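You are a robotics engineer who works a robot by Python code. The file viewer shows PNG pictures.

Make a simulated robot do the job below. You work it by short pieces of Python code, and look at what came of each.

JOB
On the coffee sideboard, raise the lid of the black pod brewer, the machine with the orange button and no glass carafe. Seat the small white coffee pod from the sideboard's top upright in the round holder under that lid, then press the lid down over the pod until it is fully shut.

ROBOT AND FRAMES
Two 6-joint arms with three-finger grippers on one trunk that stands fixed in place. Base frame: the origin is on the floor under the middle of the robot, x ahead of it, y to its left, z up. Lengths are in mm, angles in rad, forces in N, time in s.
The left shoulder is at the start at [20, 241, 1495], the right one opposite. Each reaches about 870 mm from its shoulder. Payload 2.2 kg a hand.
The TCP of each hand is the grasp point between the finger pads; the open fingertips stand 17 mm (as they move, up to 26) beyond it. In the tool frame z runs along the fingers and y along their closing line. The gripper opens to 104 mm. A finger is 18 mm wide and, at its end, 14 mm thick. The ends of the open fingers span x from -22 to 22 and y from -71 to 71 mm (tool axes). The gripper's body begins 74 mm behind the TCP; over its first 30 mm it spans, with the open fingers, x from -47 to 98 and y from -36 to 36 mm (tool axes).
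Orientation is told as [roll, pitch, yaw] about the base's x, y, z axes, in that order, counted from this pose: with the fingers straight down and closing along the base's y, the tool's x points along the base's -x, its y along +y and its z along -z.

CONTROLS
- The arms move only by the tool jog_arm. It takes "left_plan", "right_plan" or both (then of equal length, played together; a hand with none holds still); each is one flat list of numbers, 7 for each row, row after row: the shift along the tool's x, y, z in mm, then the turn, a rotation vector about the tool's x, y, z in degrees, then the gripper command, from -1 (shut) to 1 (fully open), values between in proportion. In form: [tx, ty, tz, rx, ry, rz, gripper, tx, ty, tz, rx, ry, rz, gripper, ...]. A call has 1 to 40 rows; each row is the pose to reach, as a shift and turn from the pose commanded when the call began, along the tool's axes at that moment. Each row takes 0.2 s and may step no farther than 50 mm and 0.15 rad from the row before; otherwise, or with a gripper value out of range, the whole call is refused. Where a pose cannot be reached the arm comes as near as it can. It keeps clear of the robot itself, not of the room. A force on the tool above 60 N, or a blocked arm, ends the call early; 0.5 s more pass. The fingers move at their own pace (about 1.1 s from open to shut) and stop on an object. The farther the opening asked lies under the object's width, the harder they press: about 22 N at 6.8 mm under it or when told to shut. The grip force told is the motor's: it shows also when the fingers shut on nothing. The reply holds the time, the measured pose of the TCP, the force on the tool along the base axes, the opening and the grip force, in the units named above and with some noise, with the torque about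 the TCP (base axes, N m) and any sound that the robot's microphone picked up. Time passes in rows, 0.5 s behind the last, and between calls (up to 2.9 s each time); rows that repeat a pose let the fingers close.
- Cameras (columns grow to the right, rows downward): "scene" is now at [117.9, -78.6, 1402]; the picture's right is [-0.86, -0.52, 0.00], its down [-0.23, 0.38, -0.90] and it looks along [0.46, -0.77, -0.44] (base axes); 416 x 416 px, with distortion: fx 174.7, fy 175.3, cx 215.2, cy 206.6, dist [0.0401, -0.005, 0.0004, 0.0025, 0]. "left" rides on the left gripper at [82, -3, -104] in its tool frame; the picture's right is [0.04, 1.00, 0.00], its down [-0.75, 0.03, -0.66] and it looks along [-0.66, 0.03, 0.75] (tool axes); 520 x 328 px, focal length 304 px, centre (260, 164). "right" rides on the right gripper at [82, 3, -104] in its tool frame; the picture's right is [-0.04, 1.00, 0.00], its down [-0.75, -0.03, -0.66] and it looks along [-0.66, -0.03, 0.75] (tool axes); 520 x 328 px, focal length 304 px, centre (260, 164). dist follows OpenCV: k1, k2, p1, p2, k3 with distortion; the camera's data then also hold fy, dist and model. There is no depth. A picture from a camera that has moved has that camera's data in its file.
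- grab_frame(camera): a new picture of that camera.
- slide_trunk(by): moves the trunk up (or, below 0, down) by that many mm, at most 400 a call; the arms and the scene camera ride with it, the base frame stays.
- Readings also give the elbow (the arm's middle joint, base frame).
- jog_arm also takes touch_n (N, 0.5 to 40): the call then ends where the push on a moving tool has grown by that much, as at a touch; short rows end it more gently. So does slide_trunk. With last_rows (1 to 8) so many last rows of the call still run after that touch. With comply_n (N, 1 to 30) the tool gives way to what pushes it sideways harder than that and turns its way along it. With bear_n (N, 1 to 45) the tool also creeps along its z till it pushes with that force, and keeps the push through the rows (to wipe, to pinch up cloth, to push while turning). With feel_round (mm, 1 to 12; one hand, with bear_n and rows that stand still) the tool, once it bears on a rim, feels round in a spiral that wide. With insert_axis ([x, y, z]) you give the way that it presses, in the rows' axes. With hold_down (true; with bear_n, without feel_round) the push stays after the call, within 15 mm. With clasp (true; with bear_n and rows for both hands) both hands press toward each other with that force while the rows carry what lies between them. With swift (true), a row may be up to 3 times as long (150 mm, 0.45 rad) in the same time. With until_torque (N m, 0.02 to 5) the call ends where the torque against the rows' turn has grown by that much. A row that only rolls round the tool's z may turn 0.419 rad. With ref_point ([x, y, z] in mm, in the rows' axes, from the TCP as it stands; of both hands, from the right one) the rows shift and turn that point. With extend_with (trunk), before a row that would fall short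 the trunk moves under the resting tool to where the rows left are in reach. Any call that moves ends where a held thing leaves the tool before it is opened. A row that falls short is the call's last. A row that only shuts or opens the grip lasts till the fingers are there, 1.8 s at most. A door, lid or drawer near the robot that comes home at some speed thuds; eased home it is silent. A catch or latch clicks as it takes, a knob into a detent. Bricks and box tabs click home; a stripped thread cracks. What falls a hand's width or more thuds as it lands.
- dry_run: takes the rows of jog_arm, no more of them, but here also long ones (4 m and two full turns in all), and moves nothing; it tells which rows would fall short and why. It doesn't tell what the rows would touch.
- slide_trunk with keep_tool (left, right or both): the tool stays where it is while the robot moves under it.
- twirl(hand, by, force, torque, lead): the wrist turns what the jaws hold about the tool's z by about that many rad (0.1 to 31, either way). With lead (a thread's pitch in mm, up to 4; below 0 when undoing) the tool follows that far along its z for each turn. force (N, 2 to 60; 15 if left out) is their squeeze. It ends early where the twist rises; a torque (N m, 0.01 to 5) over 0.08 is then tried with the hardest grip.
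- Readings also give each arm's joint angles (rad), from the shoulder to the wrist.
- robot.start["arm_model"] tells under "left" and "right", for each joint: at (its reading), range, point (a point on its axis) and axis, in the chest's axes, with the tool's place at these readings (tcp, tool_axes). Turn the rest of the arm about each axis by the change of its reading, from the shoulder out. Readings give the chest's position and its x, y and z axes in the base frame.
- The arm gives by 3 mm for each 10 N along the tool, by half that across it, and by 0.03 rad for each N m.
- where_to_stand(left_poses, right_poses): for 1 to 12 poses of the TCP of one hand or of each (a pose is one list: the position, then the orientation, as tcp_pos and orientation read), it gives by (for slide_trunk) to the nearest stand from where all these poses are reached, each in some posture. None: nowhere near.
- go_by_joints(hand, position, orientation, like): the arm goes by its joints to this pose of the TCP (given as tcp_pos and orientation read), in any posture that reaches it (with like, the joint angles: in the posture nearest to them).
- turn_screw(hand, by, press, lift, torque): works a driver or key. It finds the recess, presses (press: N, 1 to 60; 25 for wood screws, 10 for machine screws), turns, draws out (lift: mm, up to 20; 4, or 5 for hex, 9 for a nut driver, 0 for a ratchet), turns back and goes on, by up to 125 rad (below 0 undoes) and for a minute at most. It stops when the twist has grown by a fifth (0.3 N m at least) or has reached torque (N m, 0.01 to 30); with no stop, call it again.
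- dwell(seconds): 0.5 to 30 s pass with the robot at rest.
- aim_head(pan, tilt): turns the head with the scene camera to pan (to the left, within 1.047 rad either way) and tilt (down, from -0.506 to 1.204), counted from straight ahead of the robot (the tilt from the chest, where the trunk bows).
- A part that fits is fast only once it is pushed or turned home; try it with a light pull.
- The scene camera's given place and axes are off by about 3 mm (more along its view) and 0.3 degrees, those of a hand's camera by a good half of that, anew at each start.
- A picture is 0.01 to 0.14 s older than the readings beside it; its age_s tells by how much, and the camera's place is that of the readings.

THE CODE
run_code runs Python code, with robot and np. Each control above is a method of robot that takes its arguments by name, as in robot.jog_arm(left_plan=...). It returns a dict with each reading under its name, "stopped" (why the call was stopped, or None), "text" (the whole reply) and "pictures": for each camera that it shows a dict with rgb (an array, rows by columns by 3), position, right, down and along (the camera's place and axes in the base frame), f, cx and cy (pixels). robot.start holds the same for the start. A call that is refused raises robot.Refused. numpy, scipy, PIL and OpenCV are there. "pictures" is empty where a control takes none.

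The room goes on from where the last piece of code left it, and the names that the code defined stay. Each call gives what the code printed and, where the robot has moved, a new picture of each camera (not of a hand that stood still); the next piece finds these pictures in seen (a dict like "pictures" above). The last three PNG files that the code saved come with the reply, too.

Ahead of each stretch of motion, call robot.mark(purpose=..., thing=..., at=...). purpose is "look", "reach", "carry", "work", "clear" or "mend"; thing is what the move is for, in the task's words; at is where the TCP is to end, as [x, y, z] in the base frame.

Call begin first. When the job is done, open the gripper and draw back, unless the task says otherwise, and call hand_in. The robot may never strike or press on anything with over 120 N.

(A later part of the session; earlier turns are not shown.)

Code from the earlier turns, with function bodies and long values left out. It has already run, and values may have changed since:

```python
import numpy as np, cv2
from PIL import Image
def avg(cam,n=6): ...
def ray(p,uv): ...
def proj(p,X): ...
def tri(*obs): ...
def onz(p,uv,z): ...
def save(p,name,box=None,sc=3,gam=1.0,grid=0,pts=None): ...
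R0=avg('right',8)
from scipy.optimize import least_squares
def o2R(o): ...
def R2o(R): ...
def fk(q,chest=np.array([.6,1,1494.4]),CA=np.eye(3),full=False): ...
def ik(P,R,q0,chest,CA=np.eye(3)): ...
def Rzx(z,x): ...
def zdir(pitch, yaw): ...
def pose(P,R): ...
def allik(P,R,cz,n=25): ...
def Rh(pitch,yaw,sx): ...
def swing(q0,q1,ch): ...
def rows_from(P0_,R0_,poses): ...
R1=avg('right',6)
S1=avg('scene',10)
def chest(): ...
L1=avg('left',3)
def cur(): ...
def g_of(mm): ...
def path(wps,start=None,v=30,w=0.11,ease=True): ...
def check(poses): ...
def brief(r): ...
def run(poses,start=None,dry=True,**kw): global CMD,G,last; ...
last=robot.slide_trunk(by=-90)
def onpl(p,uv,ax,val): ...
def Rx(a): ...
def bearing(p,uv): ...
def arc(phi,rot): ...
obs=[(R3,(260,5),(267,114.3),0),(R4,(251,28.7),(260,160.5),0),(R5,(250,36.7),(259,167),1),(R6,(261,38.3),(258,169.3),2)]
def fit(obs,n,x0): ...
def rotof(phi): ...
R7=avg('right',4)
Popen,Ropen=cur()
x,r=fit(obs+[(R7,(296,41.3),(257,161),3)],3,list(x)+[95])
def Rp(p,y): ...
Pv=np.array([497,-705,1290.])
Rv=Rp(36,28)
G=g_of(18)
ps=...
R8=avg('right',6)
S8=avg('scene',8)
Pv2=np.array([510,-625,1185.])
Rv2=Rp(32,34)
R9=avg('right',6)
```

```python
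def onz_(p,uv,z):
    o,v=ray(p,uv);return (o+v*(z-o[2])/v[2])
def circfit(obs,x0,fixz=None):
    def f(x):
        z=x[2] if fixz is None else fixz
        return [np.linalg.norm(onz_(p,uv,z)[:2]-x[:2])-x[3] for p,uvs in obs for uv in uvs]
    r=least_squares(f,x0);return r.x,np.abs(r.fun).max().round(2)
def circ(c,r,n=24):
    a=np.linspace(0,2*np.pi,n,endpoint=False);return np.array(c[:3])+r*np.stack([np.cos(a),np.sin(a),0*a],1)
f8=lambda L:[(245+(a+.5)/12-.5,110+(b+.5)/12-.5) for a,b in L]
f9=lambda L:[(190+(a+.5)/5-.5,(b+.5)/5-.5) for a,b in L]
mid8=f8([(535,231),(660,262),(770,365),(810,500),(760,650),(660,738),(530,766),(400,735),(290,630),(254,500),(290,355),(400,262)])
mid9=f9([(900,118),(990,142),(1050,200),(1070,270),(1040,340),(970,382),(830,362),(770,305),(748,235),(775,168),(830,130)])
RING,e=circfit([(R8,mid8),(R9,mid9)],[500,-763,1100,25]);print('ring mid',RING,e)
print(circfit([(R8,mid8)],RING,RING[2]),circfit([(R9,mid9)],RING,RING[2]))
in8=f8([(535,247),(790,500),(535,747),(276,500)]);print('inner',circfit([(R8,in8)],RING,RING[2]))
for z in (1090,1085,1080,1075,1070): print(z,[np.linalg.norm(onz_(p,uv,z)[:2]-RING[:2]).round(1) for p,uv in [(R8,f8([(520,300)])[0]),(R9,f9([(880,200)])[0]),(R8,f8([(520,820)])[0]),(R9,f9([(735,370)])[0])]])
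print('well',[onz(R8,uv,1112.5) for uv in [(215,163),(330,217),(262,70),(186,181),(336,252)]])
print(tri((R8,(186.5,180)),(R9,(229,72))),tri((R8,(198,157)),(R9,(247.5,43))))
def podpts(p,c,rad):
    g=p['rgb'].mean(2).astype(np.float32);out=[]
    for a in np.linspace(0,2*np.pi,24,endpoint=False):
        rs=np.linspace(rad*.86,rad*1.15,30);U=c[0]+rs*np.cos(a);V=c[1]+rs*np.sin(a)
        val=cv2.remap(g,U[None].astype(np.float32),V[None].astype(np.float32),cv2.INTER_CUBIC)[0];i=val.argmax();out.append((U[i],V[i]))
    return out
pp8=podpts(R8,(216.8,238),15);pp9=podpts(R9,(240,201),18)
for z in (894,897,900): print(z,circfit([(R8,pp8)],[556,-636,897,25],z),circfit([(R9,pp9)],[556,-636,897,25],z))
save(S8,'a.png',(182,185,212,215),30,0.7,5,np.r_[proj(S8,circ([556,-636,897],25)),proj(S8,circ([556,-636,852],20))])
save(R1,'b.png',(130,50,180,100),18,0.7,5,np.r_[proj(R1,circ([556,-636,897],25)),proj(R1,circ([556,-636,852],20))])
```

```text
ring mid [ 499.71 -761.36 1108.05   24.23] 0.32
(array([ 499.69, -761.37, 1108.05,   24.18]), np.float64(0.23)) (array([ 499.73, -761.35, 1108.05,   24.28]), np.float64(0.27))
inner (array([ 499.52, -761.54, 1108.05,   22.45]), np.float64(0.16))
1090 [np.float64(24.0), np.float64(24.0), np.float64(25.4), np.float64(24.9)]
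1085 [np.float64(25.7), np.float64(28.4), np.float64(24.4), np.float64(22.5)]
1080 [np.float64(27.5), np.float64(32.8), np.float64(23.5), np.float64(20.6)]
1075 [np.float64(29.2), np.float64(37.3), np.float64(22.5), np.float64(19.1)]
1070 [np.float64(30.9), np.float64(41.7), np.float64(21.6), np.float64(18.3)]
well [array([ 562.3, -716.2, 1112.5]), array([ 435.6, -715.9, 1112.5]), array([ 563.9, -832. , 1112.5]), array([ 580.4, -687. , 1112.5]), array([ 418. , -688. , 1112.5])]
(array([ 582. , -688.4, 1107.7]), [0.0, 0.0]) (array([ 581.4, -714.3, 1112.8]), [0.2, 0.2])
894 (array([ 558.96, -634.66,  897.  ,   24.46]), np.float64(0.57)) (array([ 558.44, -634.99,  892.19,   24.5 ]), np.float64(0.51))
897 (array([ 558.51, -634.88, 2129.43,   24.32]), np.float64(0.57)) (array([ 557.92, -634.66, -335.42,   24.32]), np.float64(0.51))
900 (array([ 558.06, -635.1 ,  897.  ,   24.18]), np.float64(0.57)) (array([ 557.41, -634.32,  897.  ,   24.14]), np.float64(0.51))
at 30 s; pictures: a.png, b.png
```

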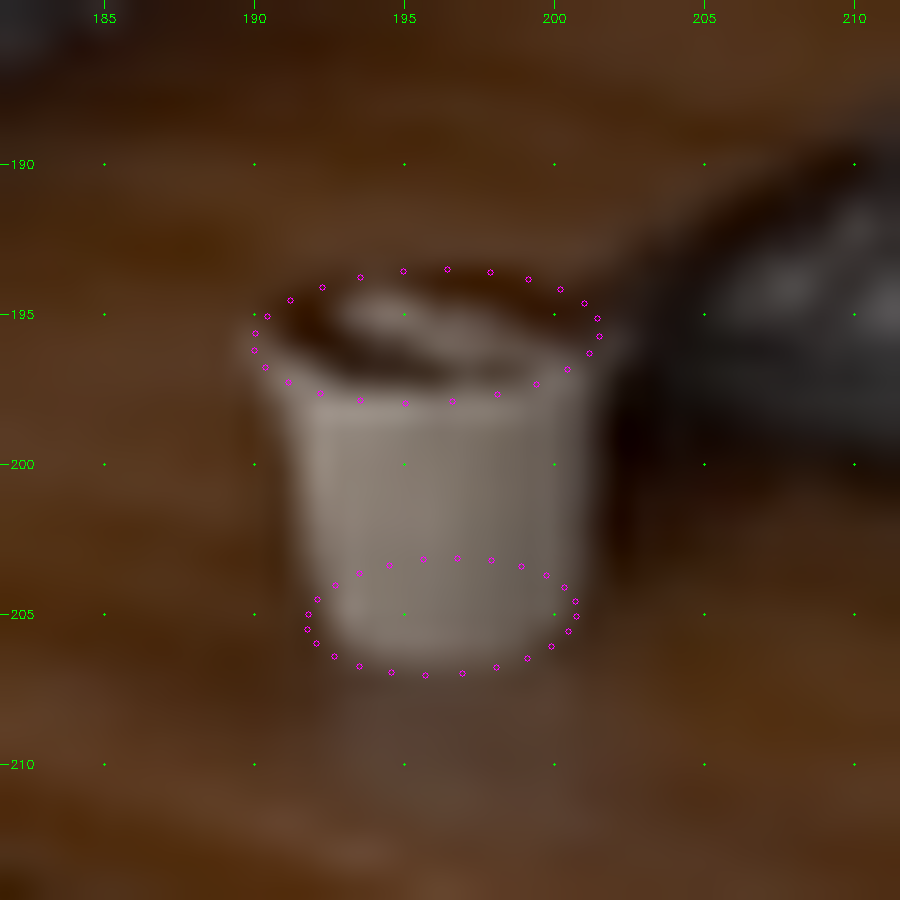

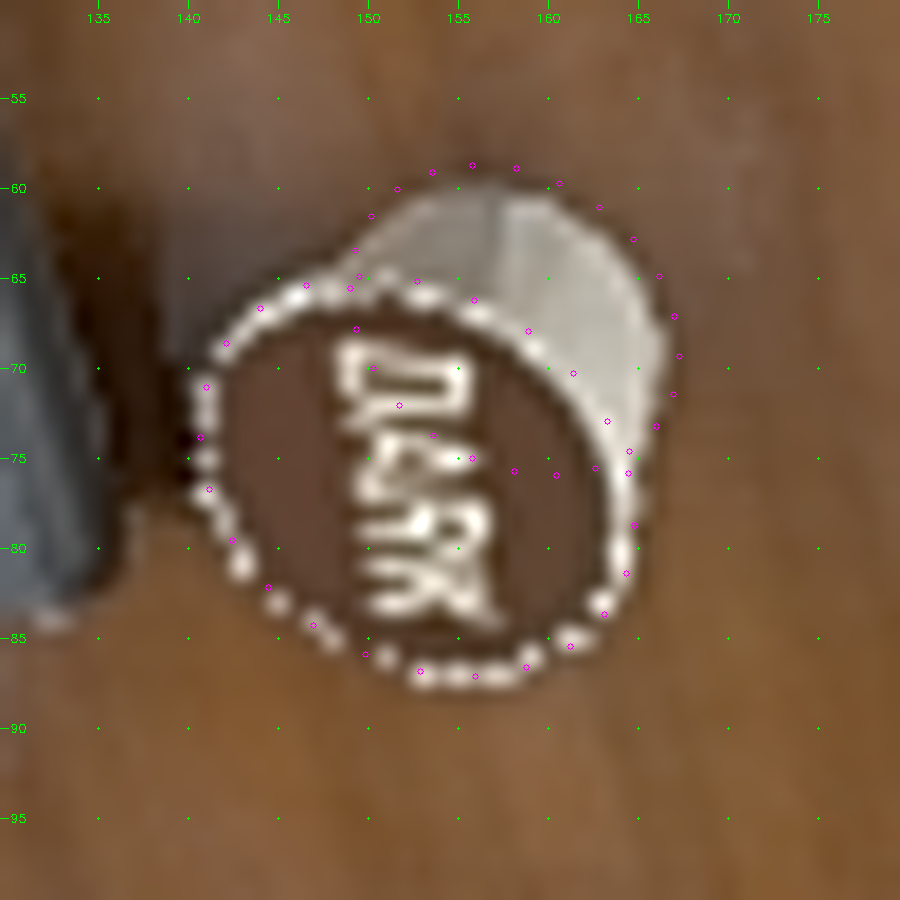

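```python
L2=avg('left',4)
sift=cv2.SIFT_create(contrastThreshold=0.015)
def feats(p):
    g=(255*(p['rgb'].mean(2)/255)**0.6).astype(np.uint8);return sift.detectAndCompute(g,None)
k1,d1=feats(L1);k2,d2=feats(L2);out=[]
for m,n in cv2.BFMatcher().knnMatch(d1,d2,k=2):
    a,b=k1[m.queryIdx].pt,k2[m.trainIdx].pt
    if m.distance<0.75*n.distance and np.hypot(a[0]-b[0],a[1]-b[1])>4:
        X,e=tri((L1,a),(L2,b))
        if max(e)<2 and X[2]>700: out.append(X)
out=np.array(out);print(out[np.argsort(-out[:,2])][:14])
POD=np.array([558,-634.8,897.]);Rk=Rp(45,50);Pk=POD-12*Rk[:,2]
for cz in (1205,1195,1185,1175):
    c=np.array([7,0,cz]);CA=chest()[1];q=np.array(last['right_joint angles'])
    print(cz,ik(Pk,Rk,q,c,CA),ik(Pk+[-30,30,20],Rk,q,c,CA))
print(last['left_tcp_pos'],last['chest axes'])
```

```text
[[-132.4  -30.2 1742.2]
 [-132.4  -30.2 1742.2]
 [  64.6  356.5 1549.1]
 [ 672.3  -18.7 1115.9]
 [ 668.5  -31.7 1093.4]
 [ 320.5  519.5 1053.2]
 [ 502.1  359.6 1037.8]
 [ 282.7  505.4 1037. ]
 [ 605.6  363.4 1035.8]
 [ 530.   359.  1035.5]
 [ 530.   359.  1035.5]
 [ 283.8  506.7 1034.8]
 [ 590.9  355.  1033.1]
 [ 590.9  355.  1033.1]]
1205 (array([-0.98,  2.31,  0.  ,  1.5 ,  0.65, -0.42, -0.92]), np.float64(2.576712286470237e-13)) (array([-0.82,  2.22,  0.  ,  1.71,  0.63, -0.58, -1.01]), np.float64(2.4655072517213345e-13))
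1195 (array([-0.95,  2.3 ,  0.  ,  1.51,  0.69, -0.43, -0.99]), np.float64(4.887480385212473e-13)) (array([-0.78,  2.21,  0.  ,  1.72,  0.67, -0.59, -1.06]), np.float64(2.1484733738686068e-13))
1185 (array([-0.92,  2.29,  0.  ,  1.53,  0.73, -0.44, -1.05]), np.float64(4.164969796181765e-12)) (array([-0.75,  2.19,  0.  ,  1.73,  0.7 , -0.61, -1.12]), np.float64(1.8013795172109616e-13))
1175 (array([-0.88,  2.28,  0.  ,  1.54,  0.77, -0.45, -1.1 ]), np.float64(3.047774338399613e-13)) (array([-0.71,  2.18,  0.  ,  1.74,  0.74, -0.62, -1.17]), np.float64(5.264637291373156e-13))
[266.1, 330.8, 1208.0] [[0.9997, 0.0, -0.0261], [0.0, 1.0, 0.0002], [0.0261, -0.0002, 0.9997]]
at 30 s; pictures: none, as the robot has not moved
```

```python
robot.mark(purpose="reach",thing="small white coffee pod",at=[float(v) for v in Pk])
Pa=Pk-62*Rk[:,2]
run(path([((503,-582,1115),Rp(38,42),g_of(76)),(Pa+[0,0,70],Rk,g_of(76))],v=28),start=CMD)
last=robot.slide_trunk(by=-70);brief(last)
R10=avg('right',6);S10=avg('scene',8)
c=proj(R10,POD)[0];rad=np.linalg.norm(proj(R10,circ(POD,24.3))-c,axis=1).mean()
pp10=podpts(R10,c,rad)
print(circfit([(R10,pp10)],[556,-636,897,25],897))
save(R10,'a.png',(160,40,360,240),5,0.7,10,np.r_[proj(R10,circ(POD,25))])
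```

```text
stopped: None
clock: 31.9
right_tcp_pos: [519.6, -605.4, 1013.3]
right_orientation: [0.015, 0.788, 2.436]
right_force: [0.0, 0.8, 0.0]
right_moment: [0.0, 0.04, -0.02]
right_opening: 75.8
right_grasp_force: 0.0
right_joint angles: [-0.794, 2.208, 0.0, 1.709, 0.679, -0.6, -1.068]
right_elbow: [197.0, -518.6, 1404.7]
right joints allow a turn about the tool's z of: [4.014, -1.92]
trunk travel left (down, up): [-477.0, 265.0]
chest position: [7.4, 0.0, 1285.3]
stopped: None
clock: 33.3
right_tcp_pos: [521.8, -606.0, 944.7]
right_orientation: [0.013, 0.788, 2.436]
right_force: [0.0, -0.3, -0.1]
right_moment: [-0.03, -0.04, 0.01]
right_opening: 75.8
right_grasp_force: 0.1
right_joint angles: [-0.74, 2.178, 0.0, 1.73, 0.675, -0.621, -1.096]
right_elbow: [196.0, -522.4, 1329.9]
trunk travel left (down, up): [-407.0, 335.0]
chest position: [12.5, -0.2, 1215.1]
(array([ 556.71, -635.23,  897.3 ,   24.13]), np.float64(1.49))
at 33 s; pictures: scene, right, left, a.png
```

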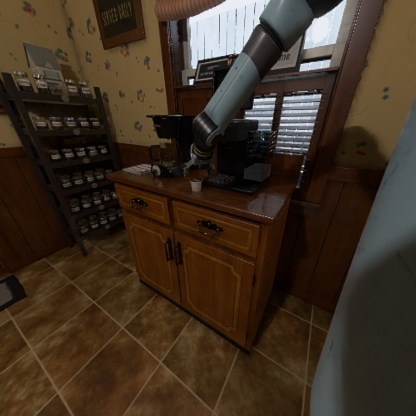

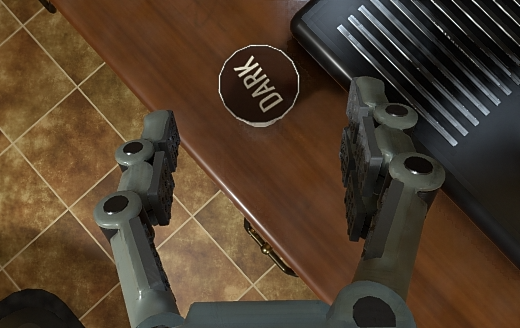

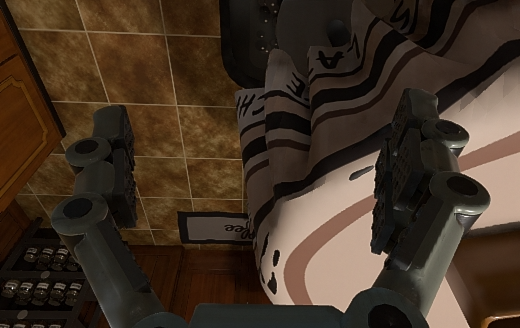

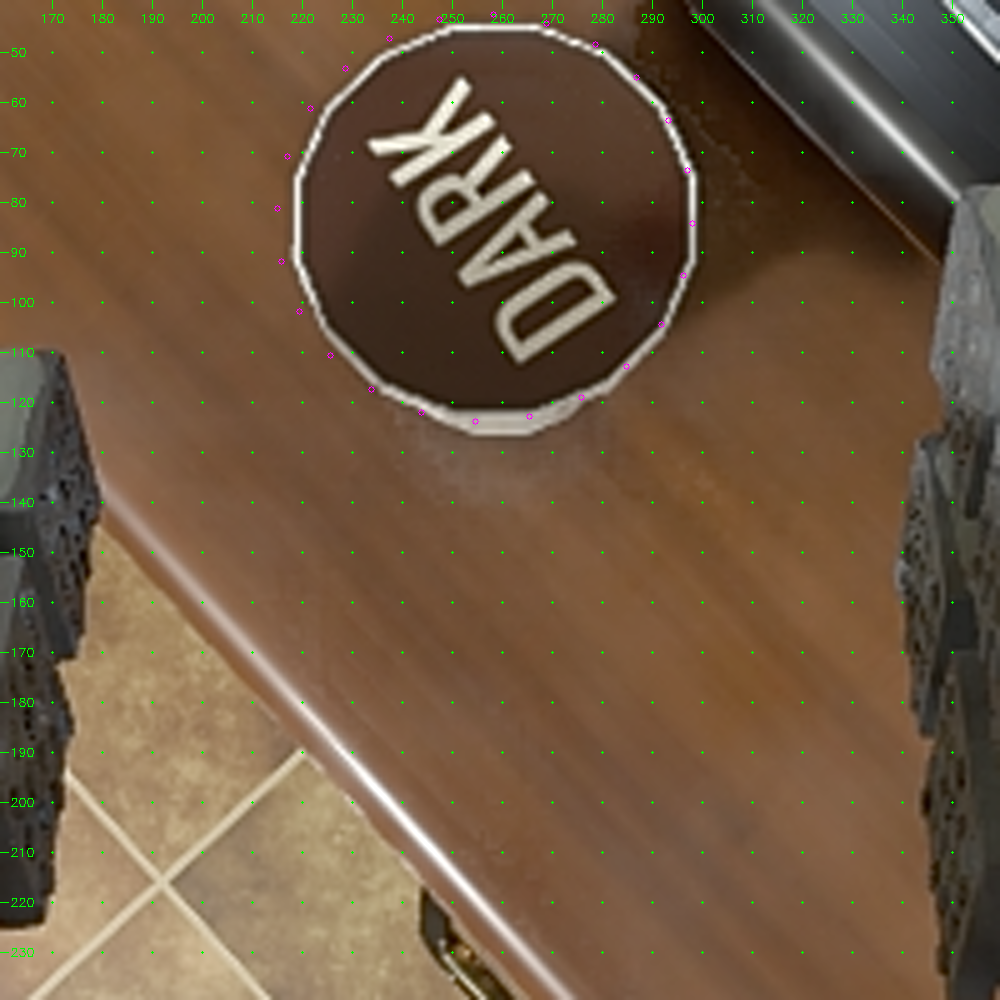

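```python
pp10=[u for u in podpts(R10,(258.5,83.8),39.5) if u[1]<115]
for z in (897,895,893,891): print(z,[circfit([o],[556,-636,897,25],z)[0][[0,1,3]] for o in ((R8,pp8),(R9,pp9),(R10,pp10))])
print(circfit([(R8,pp8),(R9,pp9),(R10,pp10)],[556,-636,897,25]))
print(tri((R0,(165.3,54.5)),(R1,(152.7,76)),(R10,(258.5,84.3)),(S1,(196.8,214.3)),(S8,(195.9,195.6))))
print(tri((R0,(165.3,54.5)),(R1,(152.7,76)),(R10,(258.5,84.3))))
print(onz(R10,(300,43),860),onz(R10,(345,90),860))
```

```text
897 [array([ 558.51, -634.88,   24.32]), array([ 557.92, -634.66,   24.32]), array([ 556.82, -635.38,   23.96])]
895 [array([ 558.81, -634.73,   24.42]), array([ 558.27, -634.88,   24.44]), array([ 557.36, -635.81,   24.23])]
893 [array([ 559.11, -634.59,   24.51]), array([ 558.61, -635.11,   24.56]), array([ 557.9 , -636.24,   24.5 ])]
891 [array([ 559.41, -634.44,   24.6 ]), array([ 558.96, -635.33,   24.68]), array([ 558.44, -636.67,   24.76])]
(array([ 558.07, -635.09,  895.49,   24.33]), np.float64(1.41))
(array([ 555.8, -636.1,  896.8]), [1.1, 0.2, 1.2, 1.5, 0.6])
(array([ 555.9, -635.5,  898. ]), [0.7, 0.8, 0.7])
[ 568.4 -686.   860. ] [ 520.8 -685.8  860. ]
at 33 s; pictures: none, as the robot has not moved
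```

```python
POD=np.array([557.3,-635.6,895.3]);Pk=POD-11*Rk[:,2]
robot.mark(purpose="reach",thing="small white coffee pod",at=[float(v) for v in Pk])
ps=path([(Pk-25*Rk[:,2],Rk,g_of(64)),(Pk,Rk,g_of(64))],v=12)
ps+=[(Pk,Rk,g_of(56)),(Pk,Rk,g_of(44.5))]
run(ps)
R11=avg('right',4);S11=avg('scene',8)
save(R11,'a.png',(150,60,380,240),5,0.7,10,np.r_[proj(R11,circ(POD,24.4))])
save(S11,'b.png',(175,155,220,200),20,0.6,5)
```

```text
stopped: None
clock: 36.3
right_tcp_pos: [552.6, -630.1, 900.5]
right_orientation: [0.003, 0.787, 2.448]
right_force: [1.1, 1.1, 0.3]
right_mean force: [0.15, 0.08, 0.24]
right_moment: [0.05, 0.01, 0.02]
right_opening: 45.7
right_grasp_force: 2.7
right_joint angles: [-0.986, 2.307, 0.0, 1.504, 0.569, -0.431, -0.85]
right_elbow: [248.6, -494.0, 1303.1]
right joints allow a turn about the tool's z of: [3.84, -2.094]
trunk travel left (down, up): [-407.0, 335.0]
chest position: [12.8, -0.2, 1215.0]
at 36 s; pictures: scene, right, a.png, b.png
```

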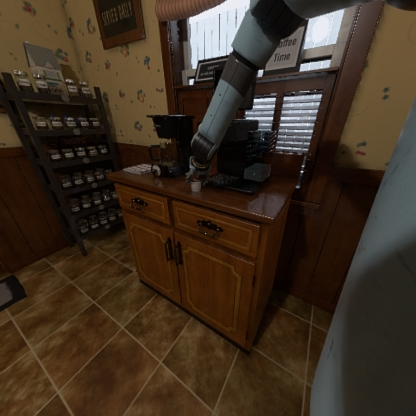

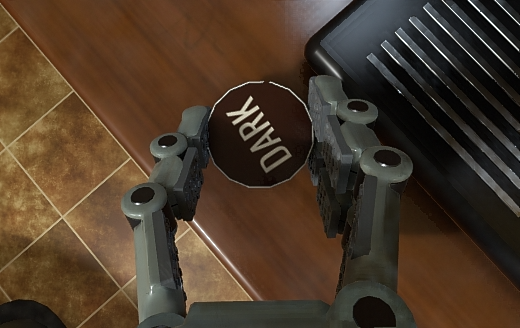

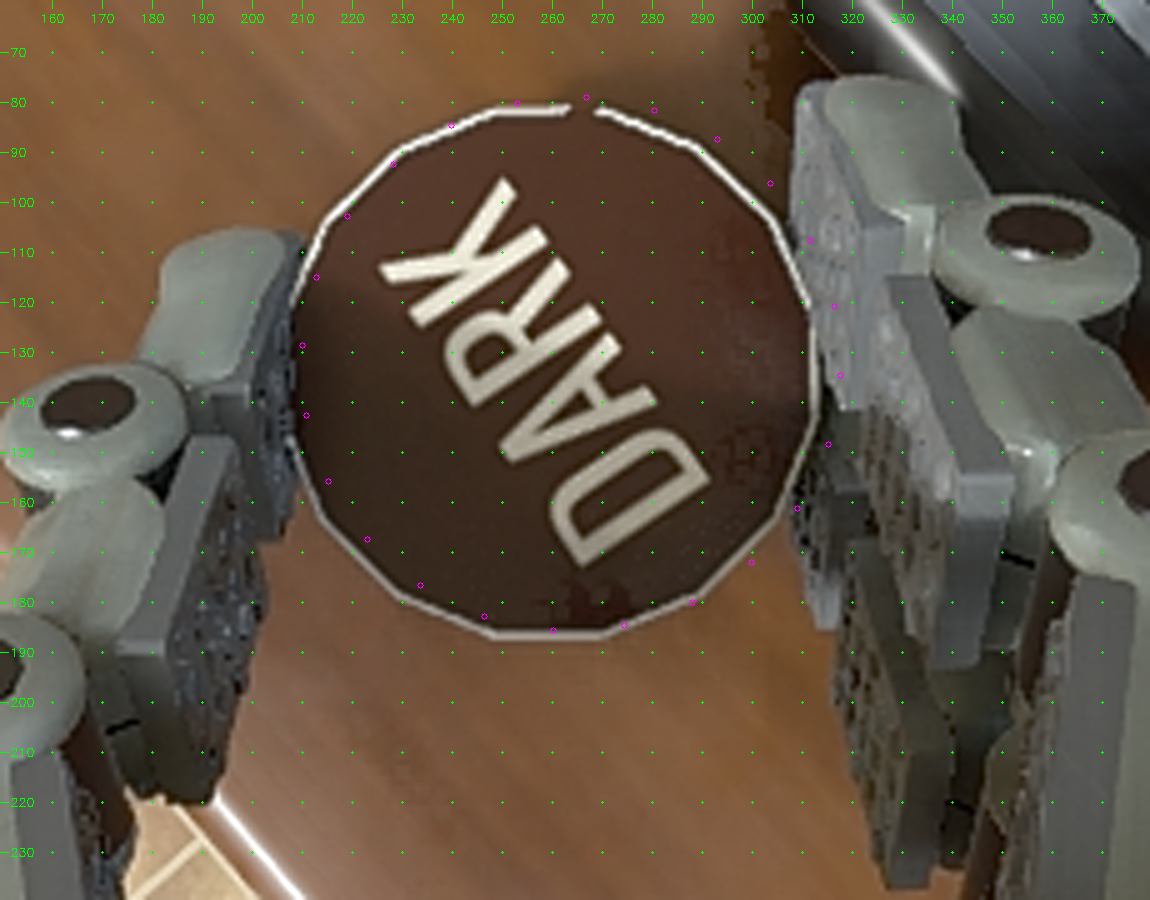

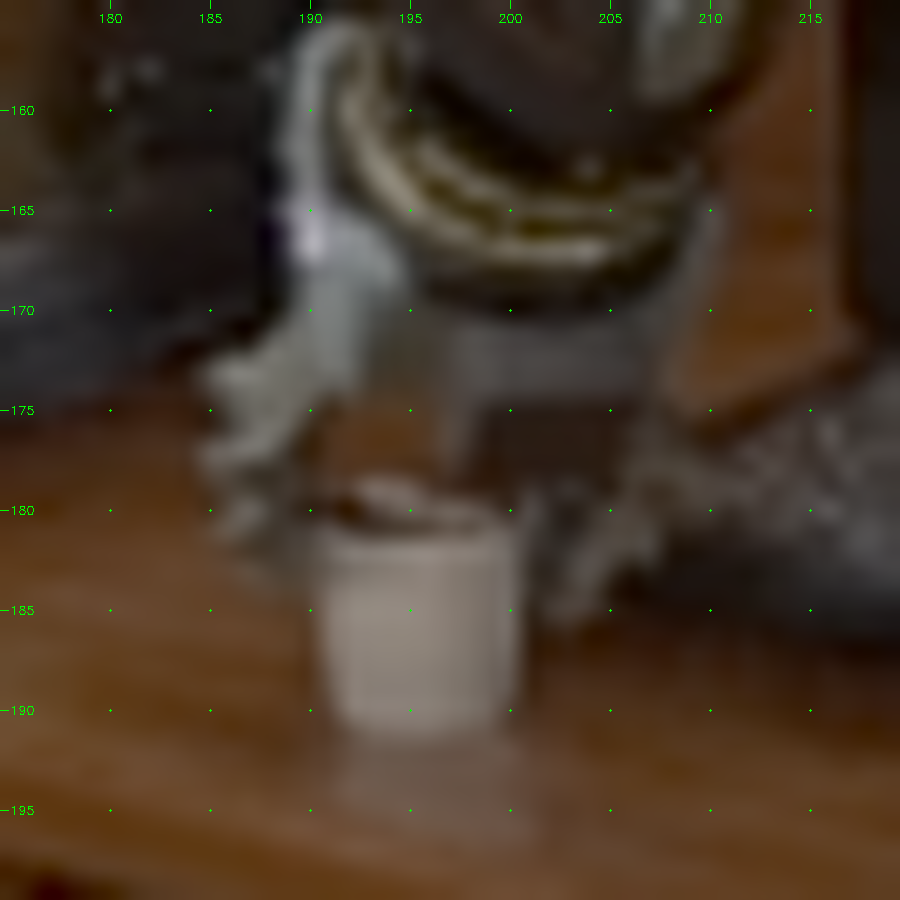

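```python
Pn,Rn=cur()
pp11=[u for u in podpts(R11,(260,134),52.5) if u[0]>215]
cf=circfit([(R11,pp11)],[556,-636,897,25],894)[0];print(cf)
Ct=Rn.T@(np.array([cf[0],cf[1],894])-Pn);Ut=Rn.T@np.array([0,0,1.]);print(Ct,Ut)
Rs=Rp(45,25);gp=g_of(41.3)
def tcp_for(C,R=Rs): return np.array(C,float)-R@Ct
Ph=tcp_for([RING[0],RING[1],1172])
robot.mark(purpose="carry",thing="small white coffee pod",at=[float(v) for v in tcp_for([RING[0],RING[1],1135])])
G=gp
ps=[(*CMD,gp)]+path([(Pk+[-7,9,18],Rk,gp),((520,-595,990),Rp(45,47),gp),((505,-590,1110),Rp(45,38),gp),((498,-630,1195),Rp(45,30),gp),((497,-710,1200),Rs,gp),(Ph,Rs,gp)],start=CMD,v=26)
print(len(ps),check(ps)[::4])
run(ps,start=CMD)
R12=avg('right',4);S12=avg('scene',8)
save(R12,'a.png',(150,60,380,240),5,0.55,10,np.r_[proj(R12,circ(RING,26)),pp11])
save(S12,'b.png',(195,90,250,145),18,0.6,5,np.r_[proj(S12,circ(RING,22.5)),proj(S12,circ([RING[0],RING[1],1172],24.5)),proj(S12,circ([RING[0],RING[1],1128],18.5))])
```

```text
[ 558.16 -633.67  896.55   24.41]
[ 0.03 -0.84  9.23] [ 0.71  0.   -0.71]
23 [[-0.98  2.31  1.5   0.58 -0.43 -0.86  0.  ]
 [-0.74  2.22  1.7   0.73 -0.6  -1.1   0.  ]
 [-0.45  2.15  1.84  0.97 -0.83 -1.36  0.  ]
 [-0.24  2.24  1.82  1.27 -0.99 -1.52  0.  ]
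 [-0.2   2.25  1.61  1.43 -1.05 -1.7   0.  ]
 [-0.29  2.19  1.36  1.48 -0.99 -1.87  0.  ]]
stopped: None
clock: 41.9
right_tcp_pos: [495.3, -755.1, 1178.3]
right_orientation: [-0.003, 0.787, 2.007]
right_force: [-1.6, 0.9, 0.1]
right_moment: [0.0, -0.03, 0.0]
right_opening: 45.7
right_grasp_force: 11.3
right_joint angles: [-0.321, 2.161, 0.0, 1.312, 1.47, -0.953, -1.901]
right_elbow: [132.7, -524.9, 1379.2]
right joints allow a turn about the tool's z of: [4.887, -1.047]
trunk travel left (down, up): [-407.0, 335.0]
chest position: [12.7, -0.2, 1215.1]
at 42 s; pictures: scene, right, a.png, b.png
```

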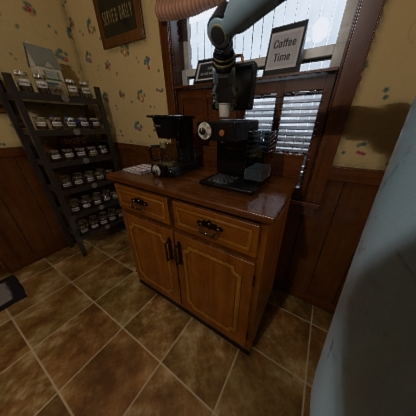

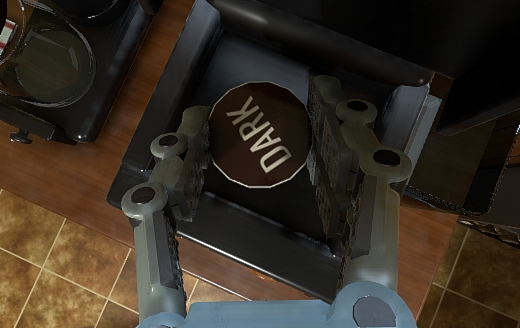

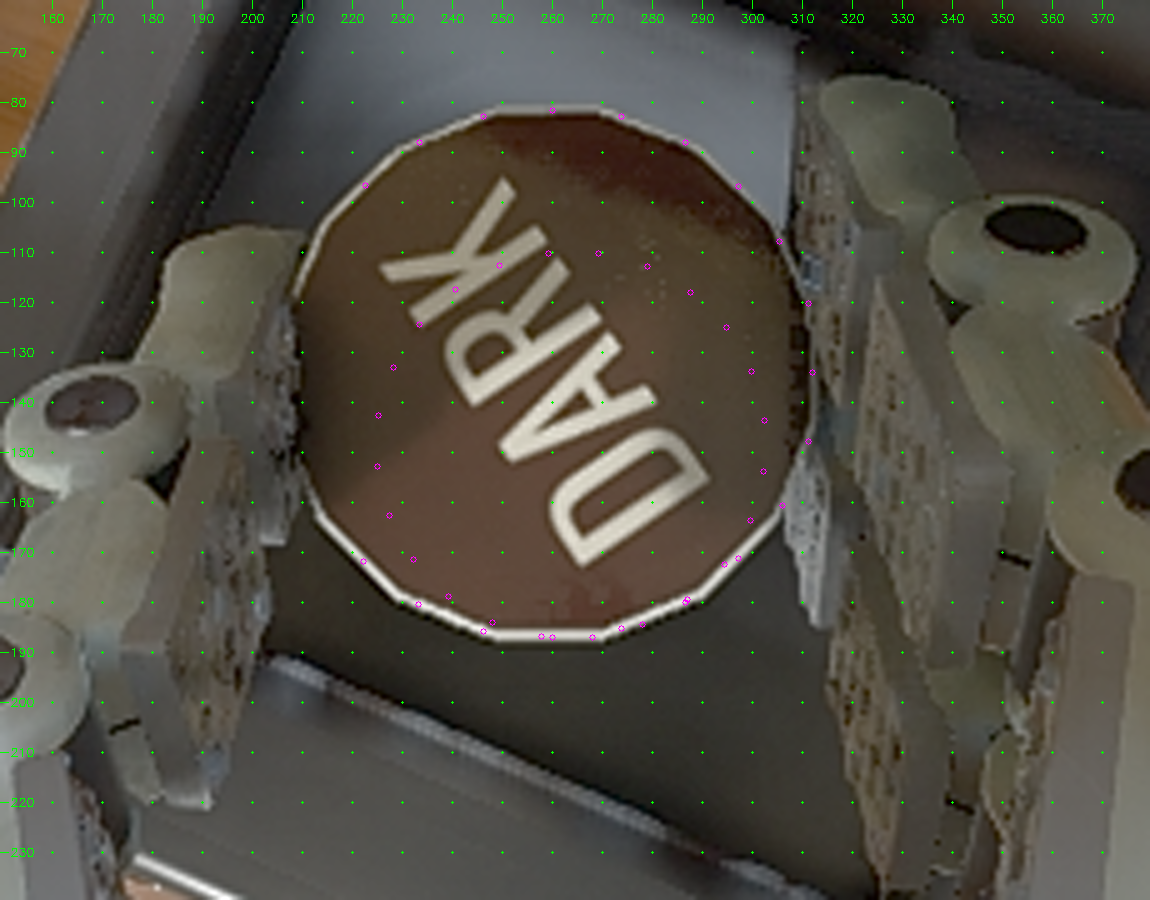

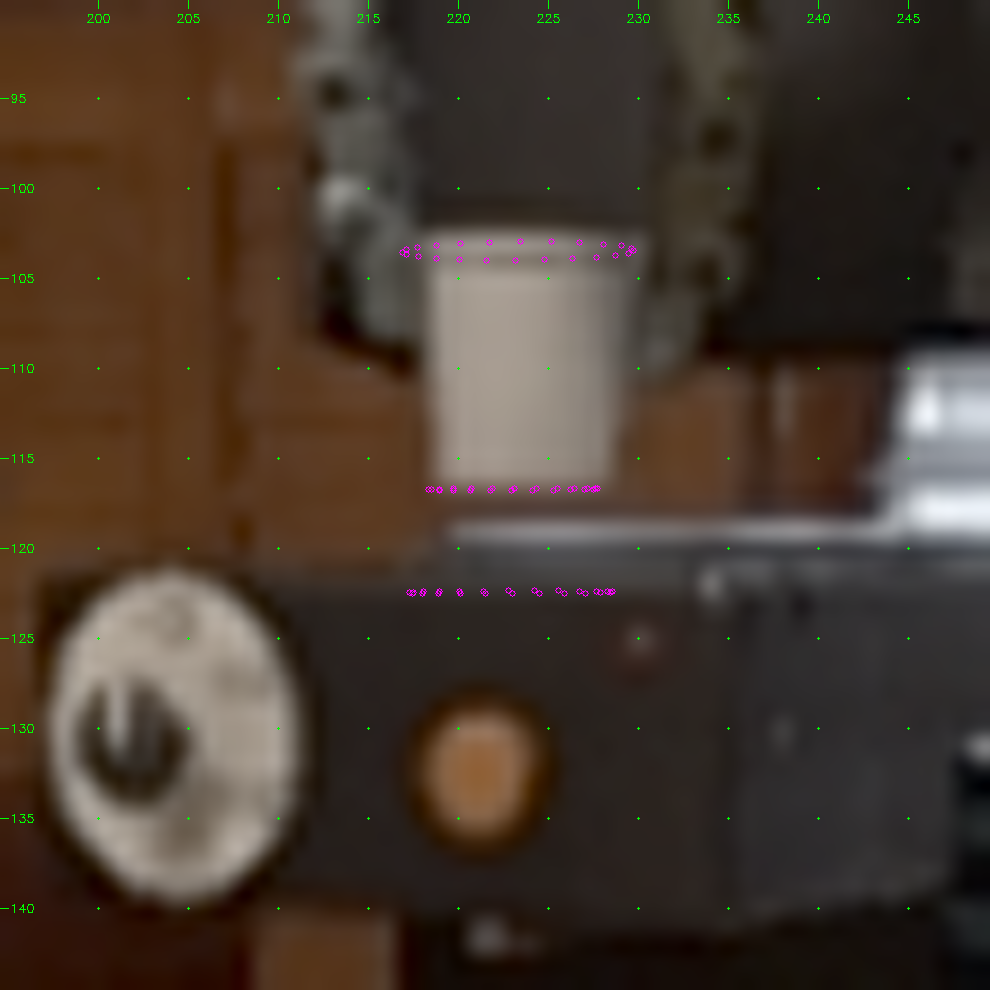

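```python
def ortho(p,z,x0=400,x1=600,y0=-850,y1=-670,sc=4,gam=.45):
    X,Y=np.meshgrid(np.arange(x0,x1,1/sc),np.arange(y0,y1,1/sc))
    uv=proj(p,np.stack([X.ravel(),Y.ravel(),np.full(X.size,z)],1)).astype(np.float32)
    im=cv2.remap(p['rgb'].astype(np.float32),uv[:,0].reshape(X.shape),uv[:,1].reshape(X.shape),cv2.INTER_CUBIC)
    im=(255*np.clip(im/255,0,1)**gam).astype(np.uint8)
    f=lambda x,y:(int((x-x0)*sc),int((y-y0)*sc))
    for x in (435.6,563,582): 
        for y in range(-830,-685,10): cv2.circle(im,f(x,y),1,(0,255,0),-1)
    for y in (-716,-688):
        for x in range(420,585,10): cv2.circle(im,f(x,y),1,(0,255,0),-1)
    return im
Image.fromarray(ortho(R12,1112.5)).save('a.png');Image.fromarray(ortho(R8,1112.5)).save('b.png')
Pn,Rn=cur();print('rim',Pn+Rn@Ct,'bottom',Pn+Rn@(Ct-44*Ut),RING)
```

```text
rim [ 498.85 -760.68 1171.8 ] bottom [ 499.02 -760.6  1127.8 ] [ 499.71 -761.36 1108.05   24.23]
at 42 s; pictures: a.png, b.png
```

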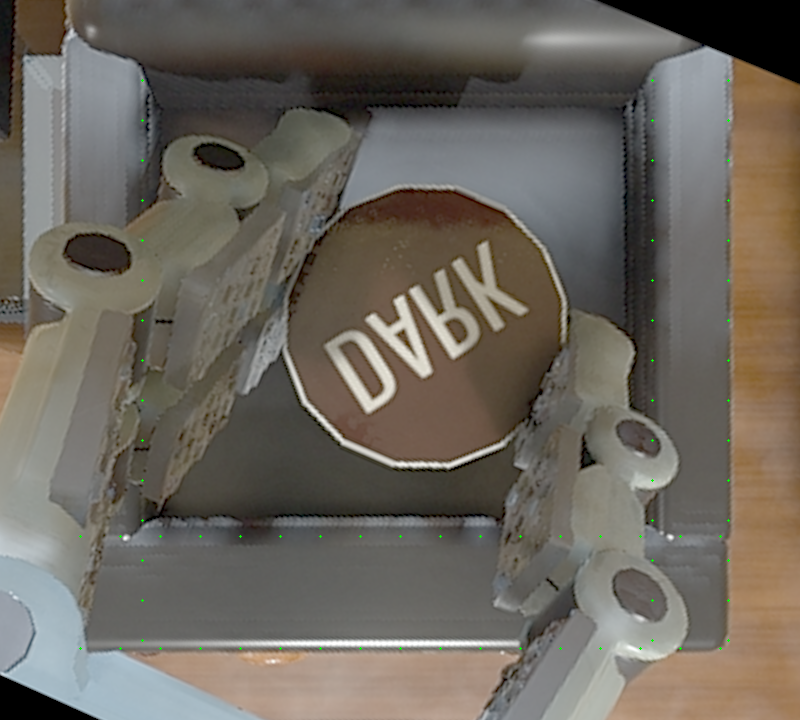

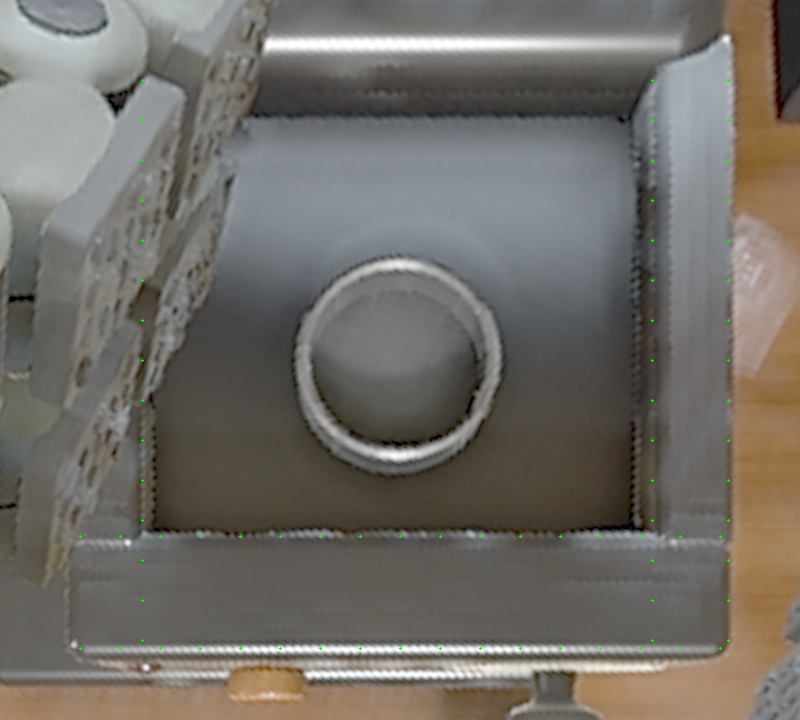

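```python
d=np.array([0.3,-1.6,0])
ps=[(Pn+d*min(1,dz/8)-[0,0,dz],Rn,gp) for dz in (3,8,13,18,22,26,29.5,32.5,35,37,39,41,43)]
robot.mark(purpose="carry",thing="small white coffee pod",at=[float(v) for v in Pn+d-[0,0,37]])
run(ps,touch_n=3.5)
Pn2,Rn2=cur();print('rim',Pn2+Rn2@Ct)
R13=avg('right',4);S13=avg('scene',8)
save(R13,'a.png',(150,60,380,240),5,0.55,10,np.r_[proj(R13,circ(RING,26)),pp11])
save(S13,'b.png',(195,90,250,145),18,0.6,5,np.r_[proj(S13,circ([RING[0],RING[1],1135],24.5))])
```

```text
stopped: stopped in row 13 (right hand): the force on the tool changed by as much as was asked; the commanded pose now lies on the row's line, as far along as the tool got
clock: 45.0
right_tcp_pos: [497.0, -756.5, 1142.4]
right_orientation: [-0.002, 0.79, 2.007]
right_force: [-0.4, 0.4, 1.2]
right_moment: [-0.07, 0.04, -0.03]
right_opening: 45.7
right_grasp_force: 11.7
right_joint angles: [-0.37, 2.126, 0.0, 1.34, 1.398, -0.913, -1.824]
right_elbow: [135.4, -533.6, 1366.2]
right joints allow a turn about the tool's z of: [4.712, -1.047]
trunk travel left (down, up): [-407.0, 335.0]
chest position: [12.6, -0.1, 1215.0]
stopped in row 13 (right hand): the force on the tool changed by as much as was asked; the commanded pose now lies on the row's line, as far along as the tool got
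rim [ 500.55 -762.1  1135.92]
at 45 s; pictures: scene, right, a.png, b.png
```

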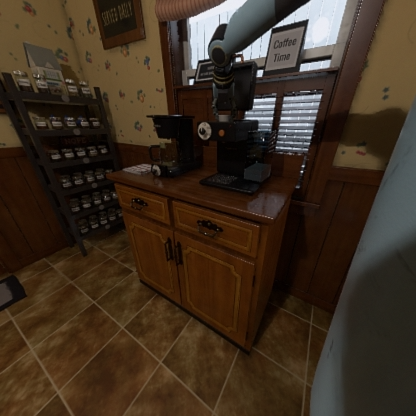

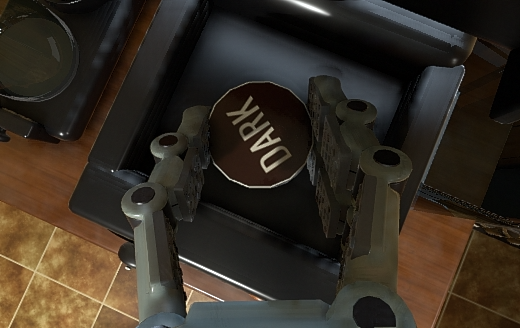

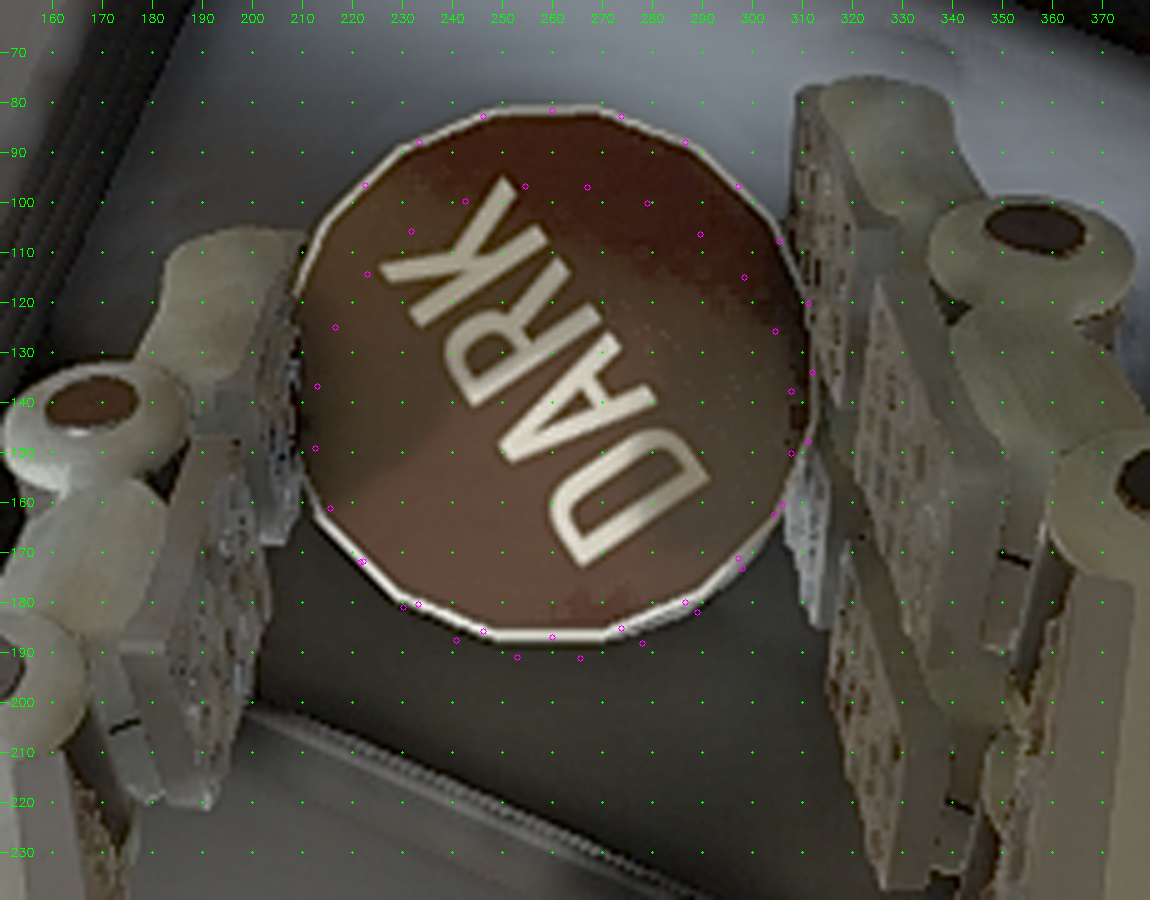

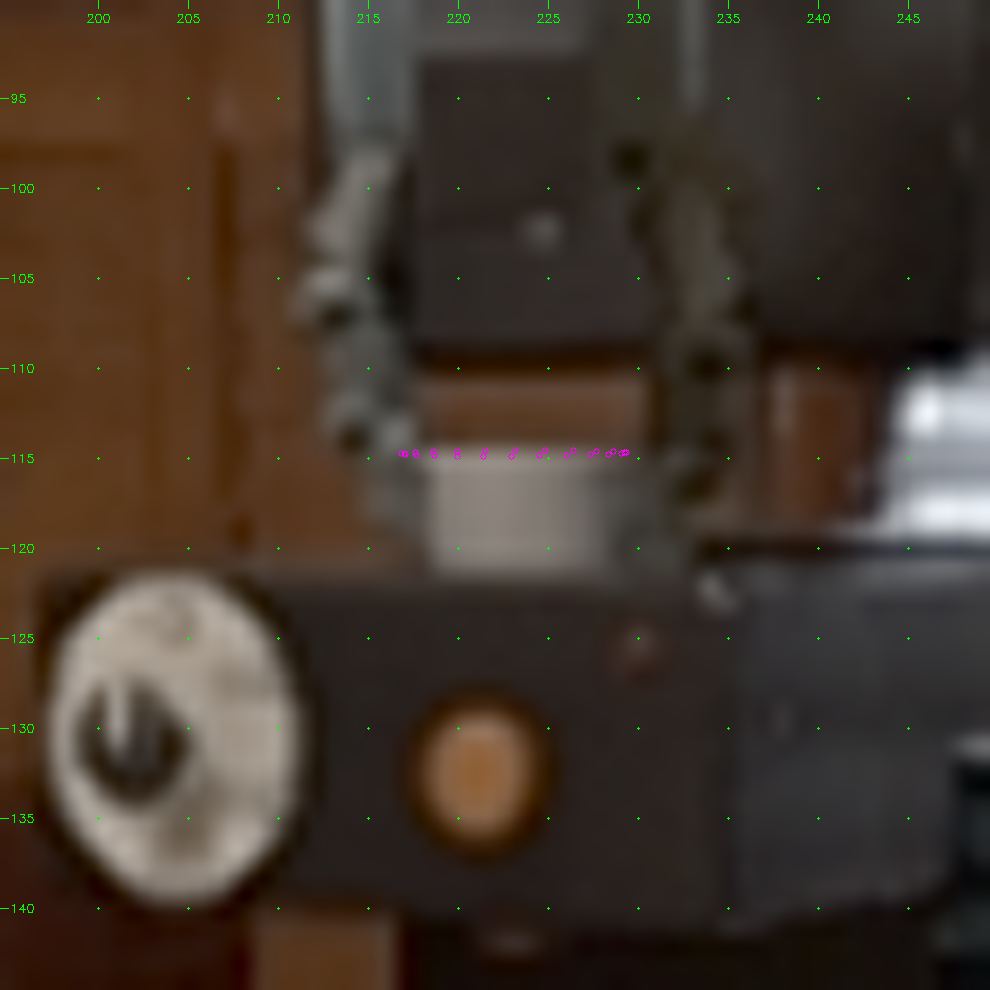

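```python
Pn,Rn=cur();G=g_of(60)
Pu=np.array([476,-700,1232.])
robot.mark(purpose="clear",thing="small white coffee pod",at=[float(v) for v in Pu])
ps=[(Pn,Rn,G)]+path([(Pn-30*Rn[:,2]+[0,0,6],Rn,G),(Pu,Rp(42,25),G)],v=16)
run(ps)
R14=avg('right',4);S14=avg('scene',8)
save(R14,'a.png',(190,40,340,180),7,0.5,10,np.r_[proj(R14,circ(RING,26)),proj(R14,circ([RING[0],RING[1],1135.5],24.4))])
save(S14,'b.png',(195,90,250,145),18,0.6,5,np.r_[proj(S14,circ([RING[0],RING[1],1135],24.5))])
```

```text
stopped: None
clock: 47.7
right_tcp_pos: [475.8, -701.6, 1231.4]
right_orientation: [0.004, 0.831, 2.009]
right_force: [0.4, 0.4, 0.4]
right_moment: [0.04, 0.01, -0.04]
right_opening: 59.7
right_grasp_force: 0.1
right_joint angles: [-0.103, 2.171, 0.0, 1.539, 1.36, -1.141, -1.789]
right_elbow: [94.3, -525.9, 1401.6]
right joints allow a turn about the tool's z of: [4.712, -1.222]
trunk travel left (down, up): [-407.0, 335.0]
chest position: [12.8, -0.2, 1215.0]
at 48 s; pictures: scene, right, a.png, b.png
```

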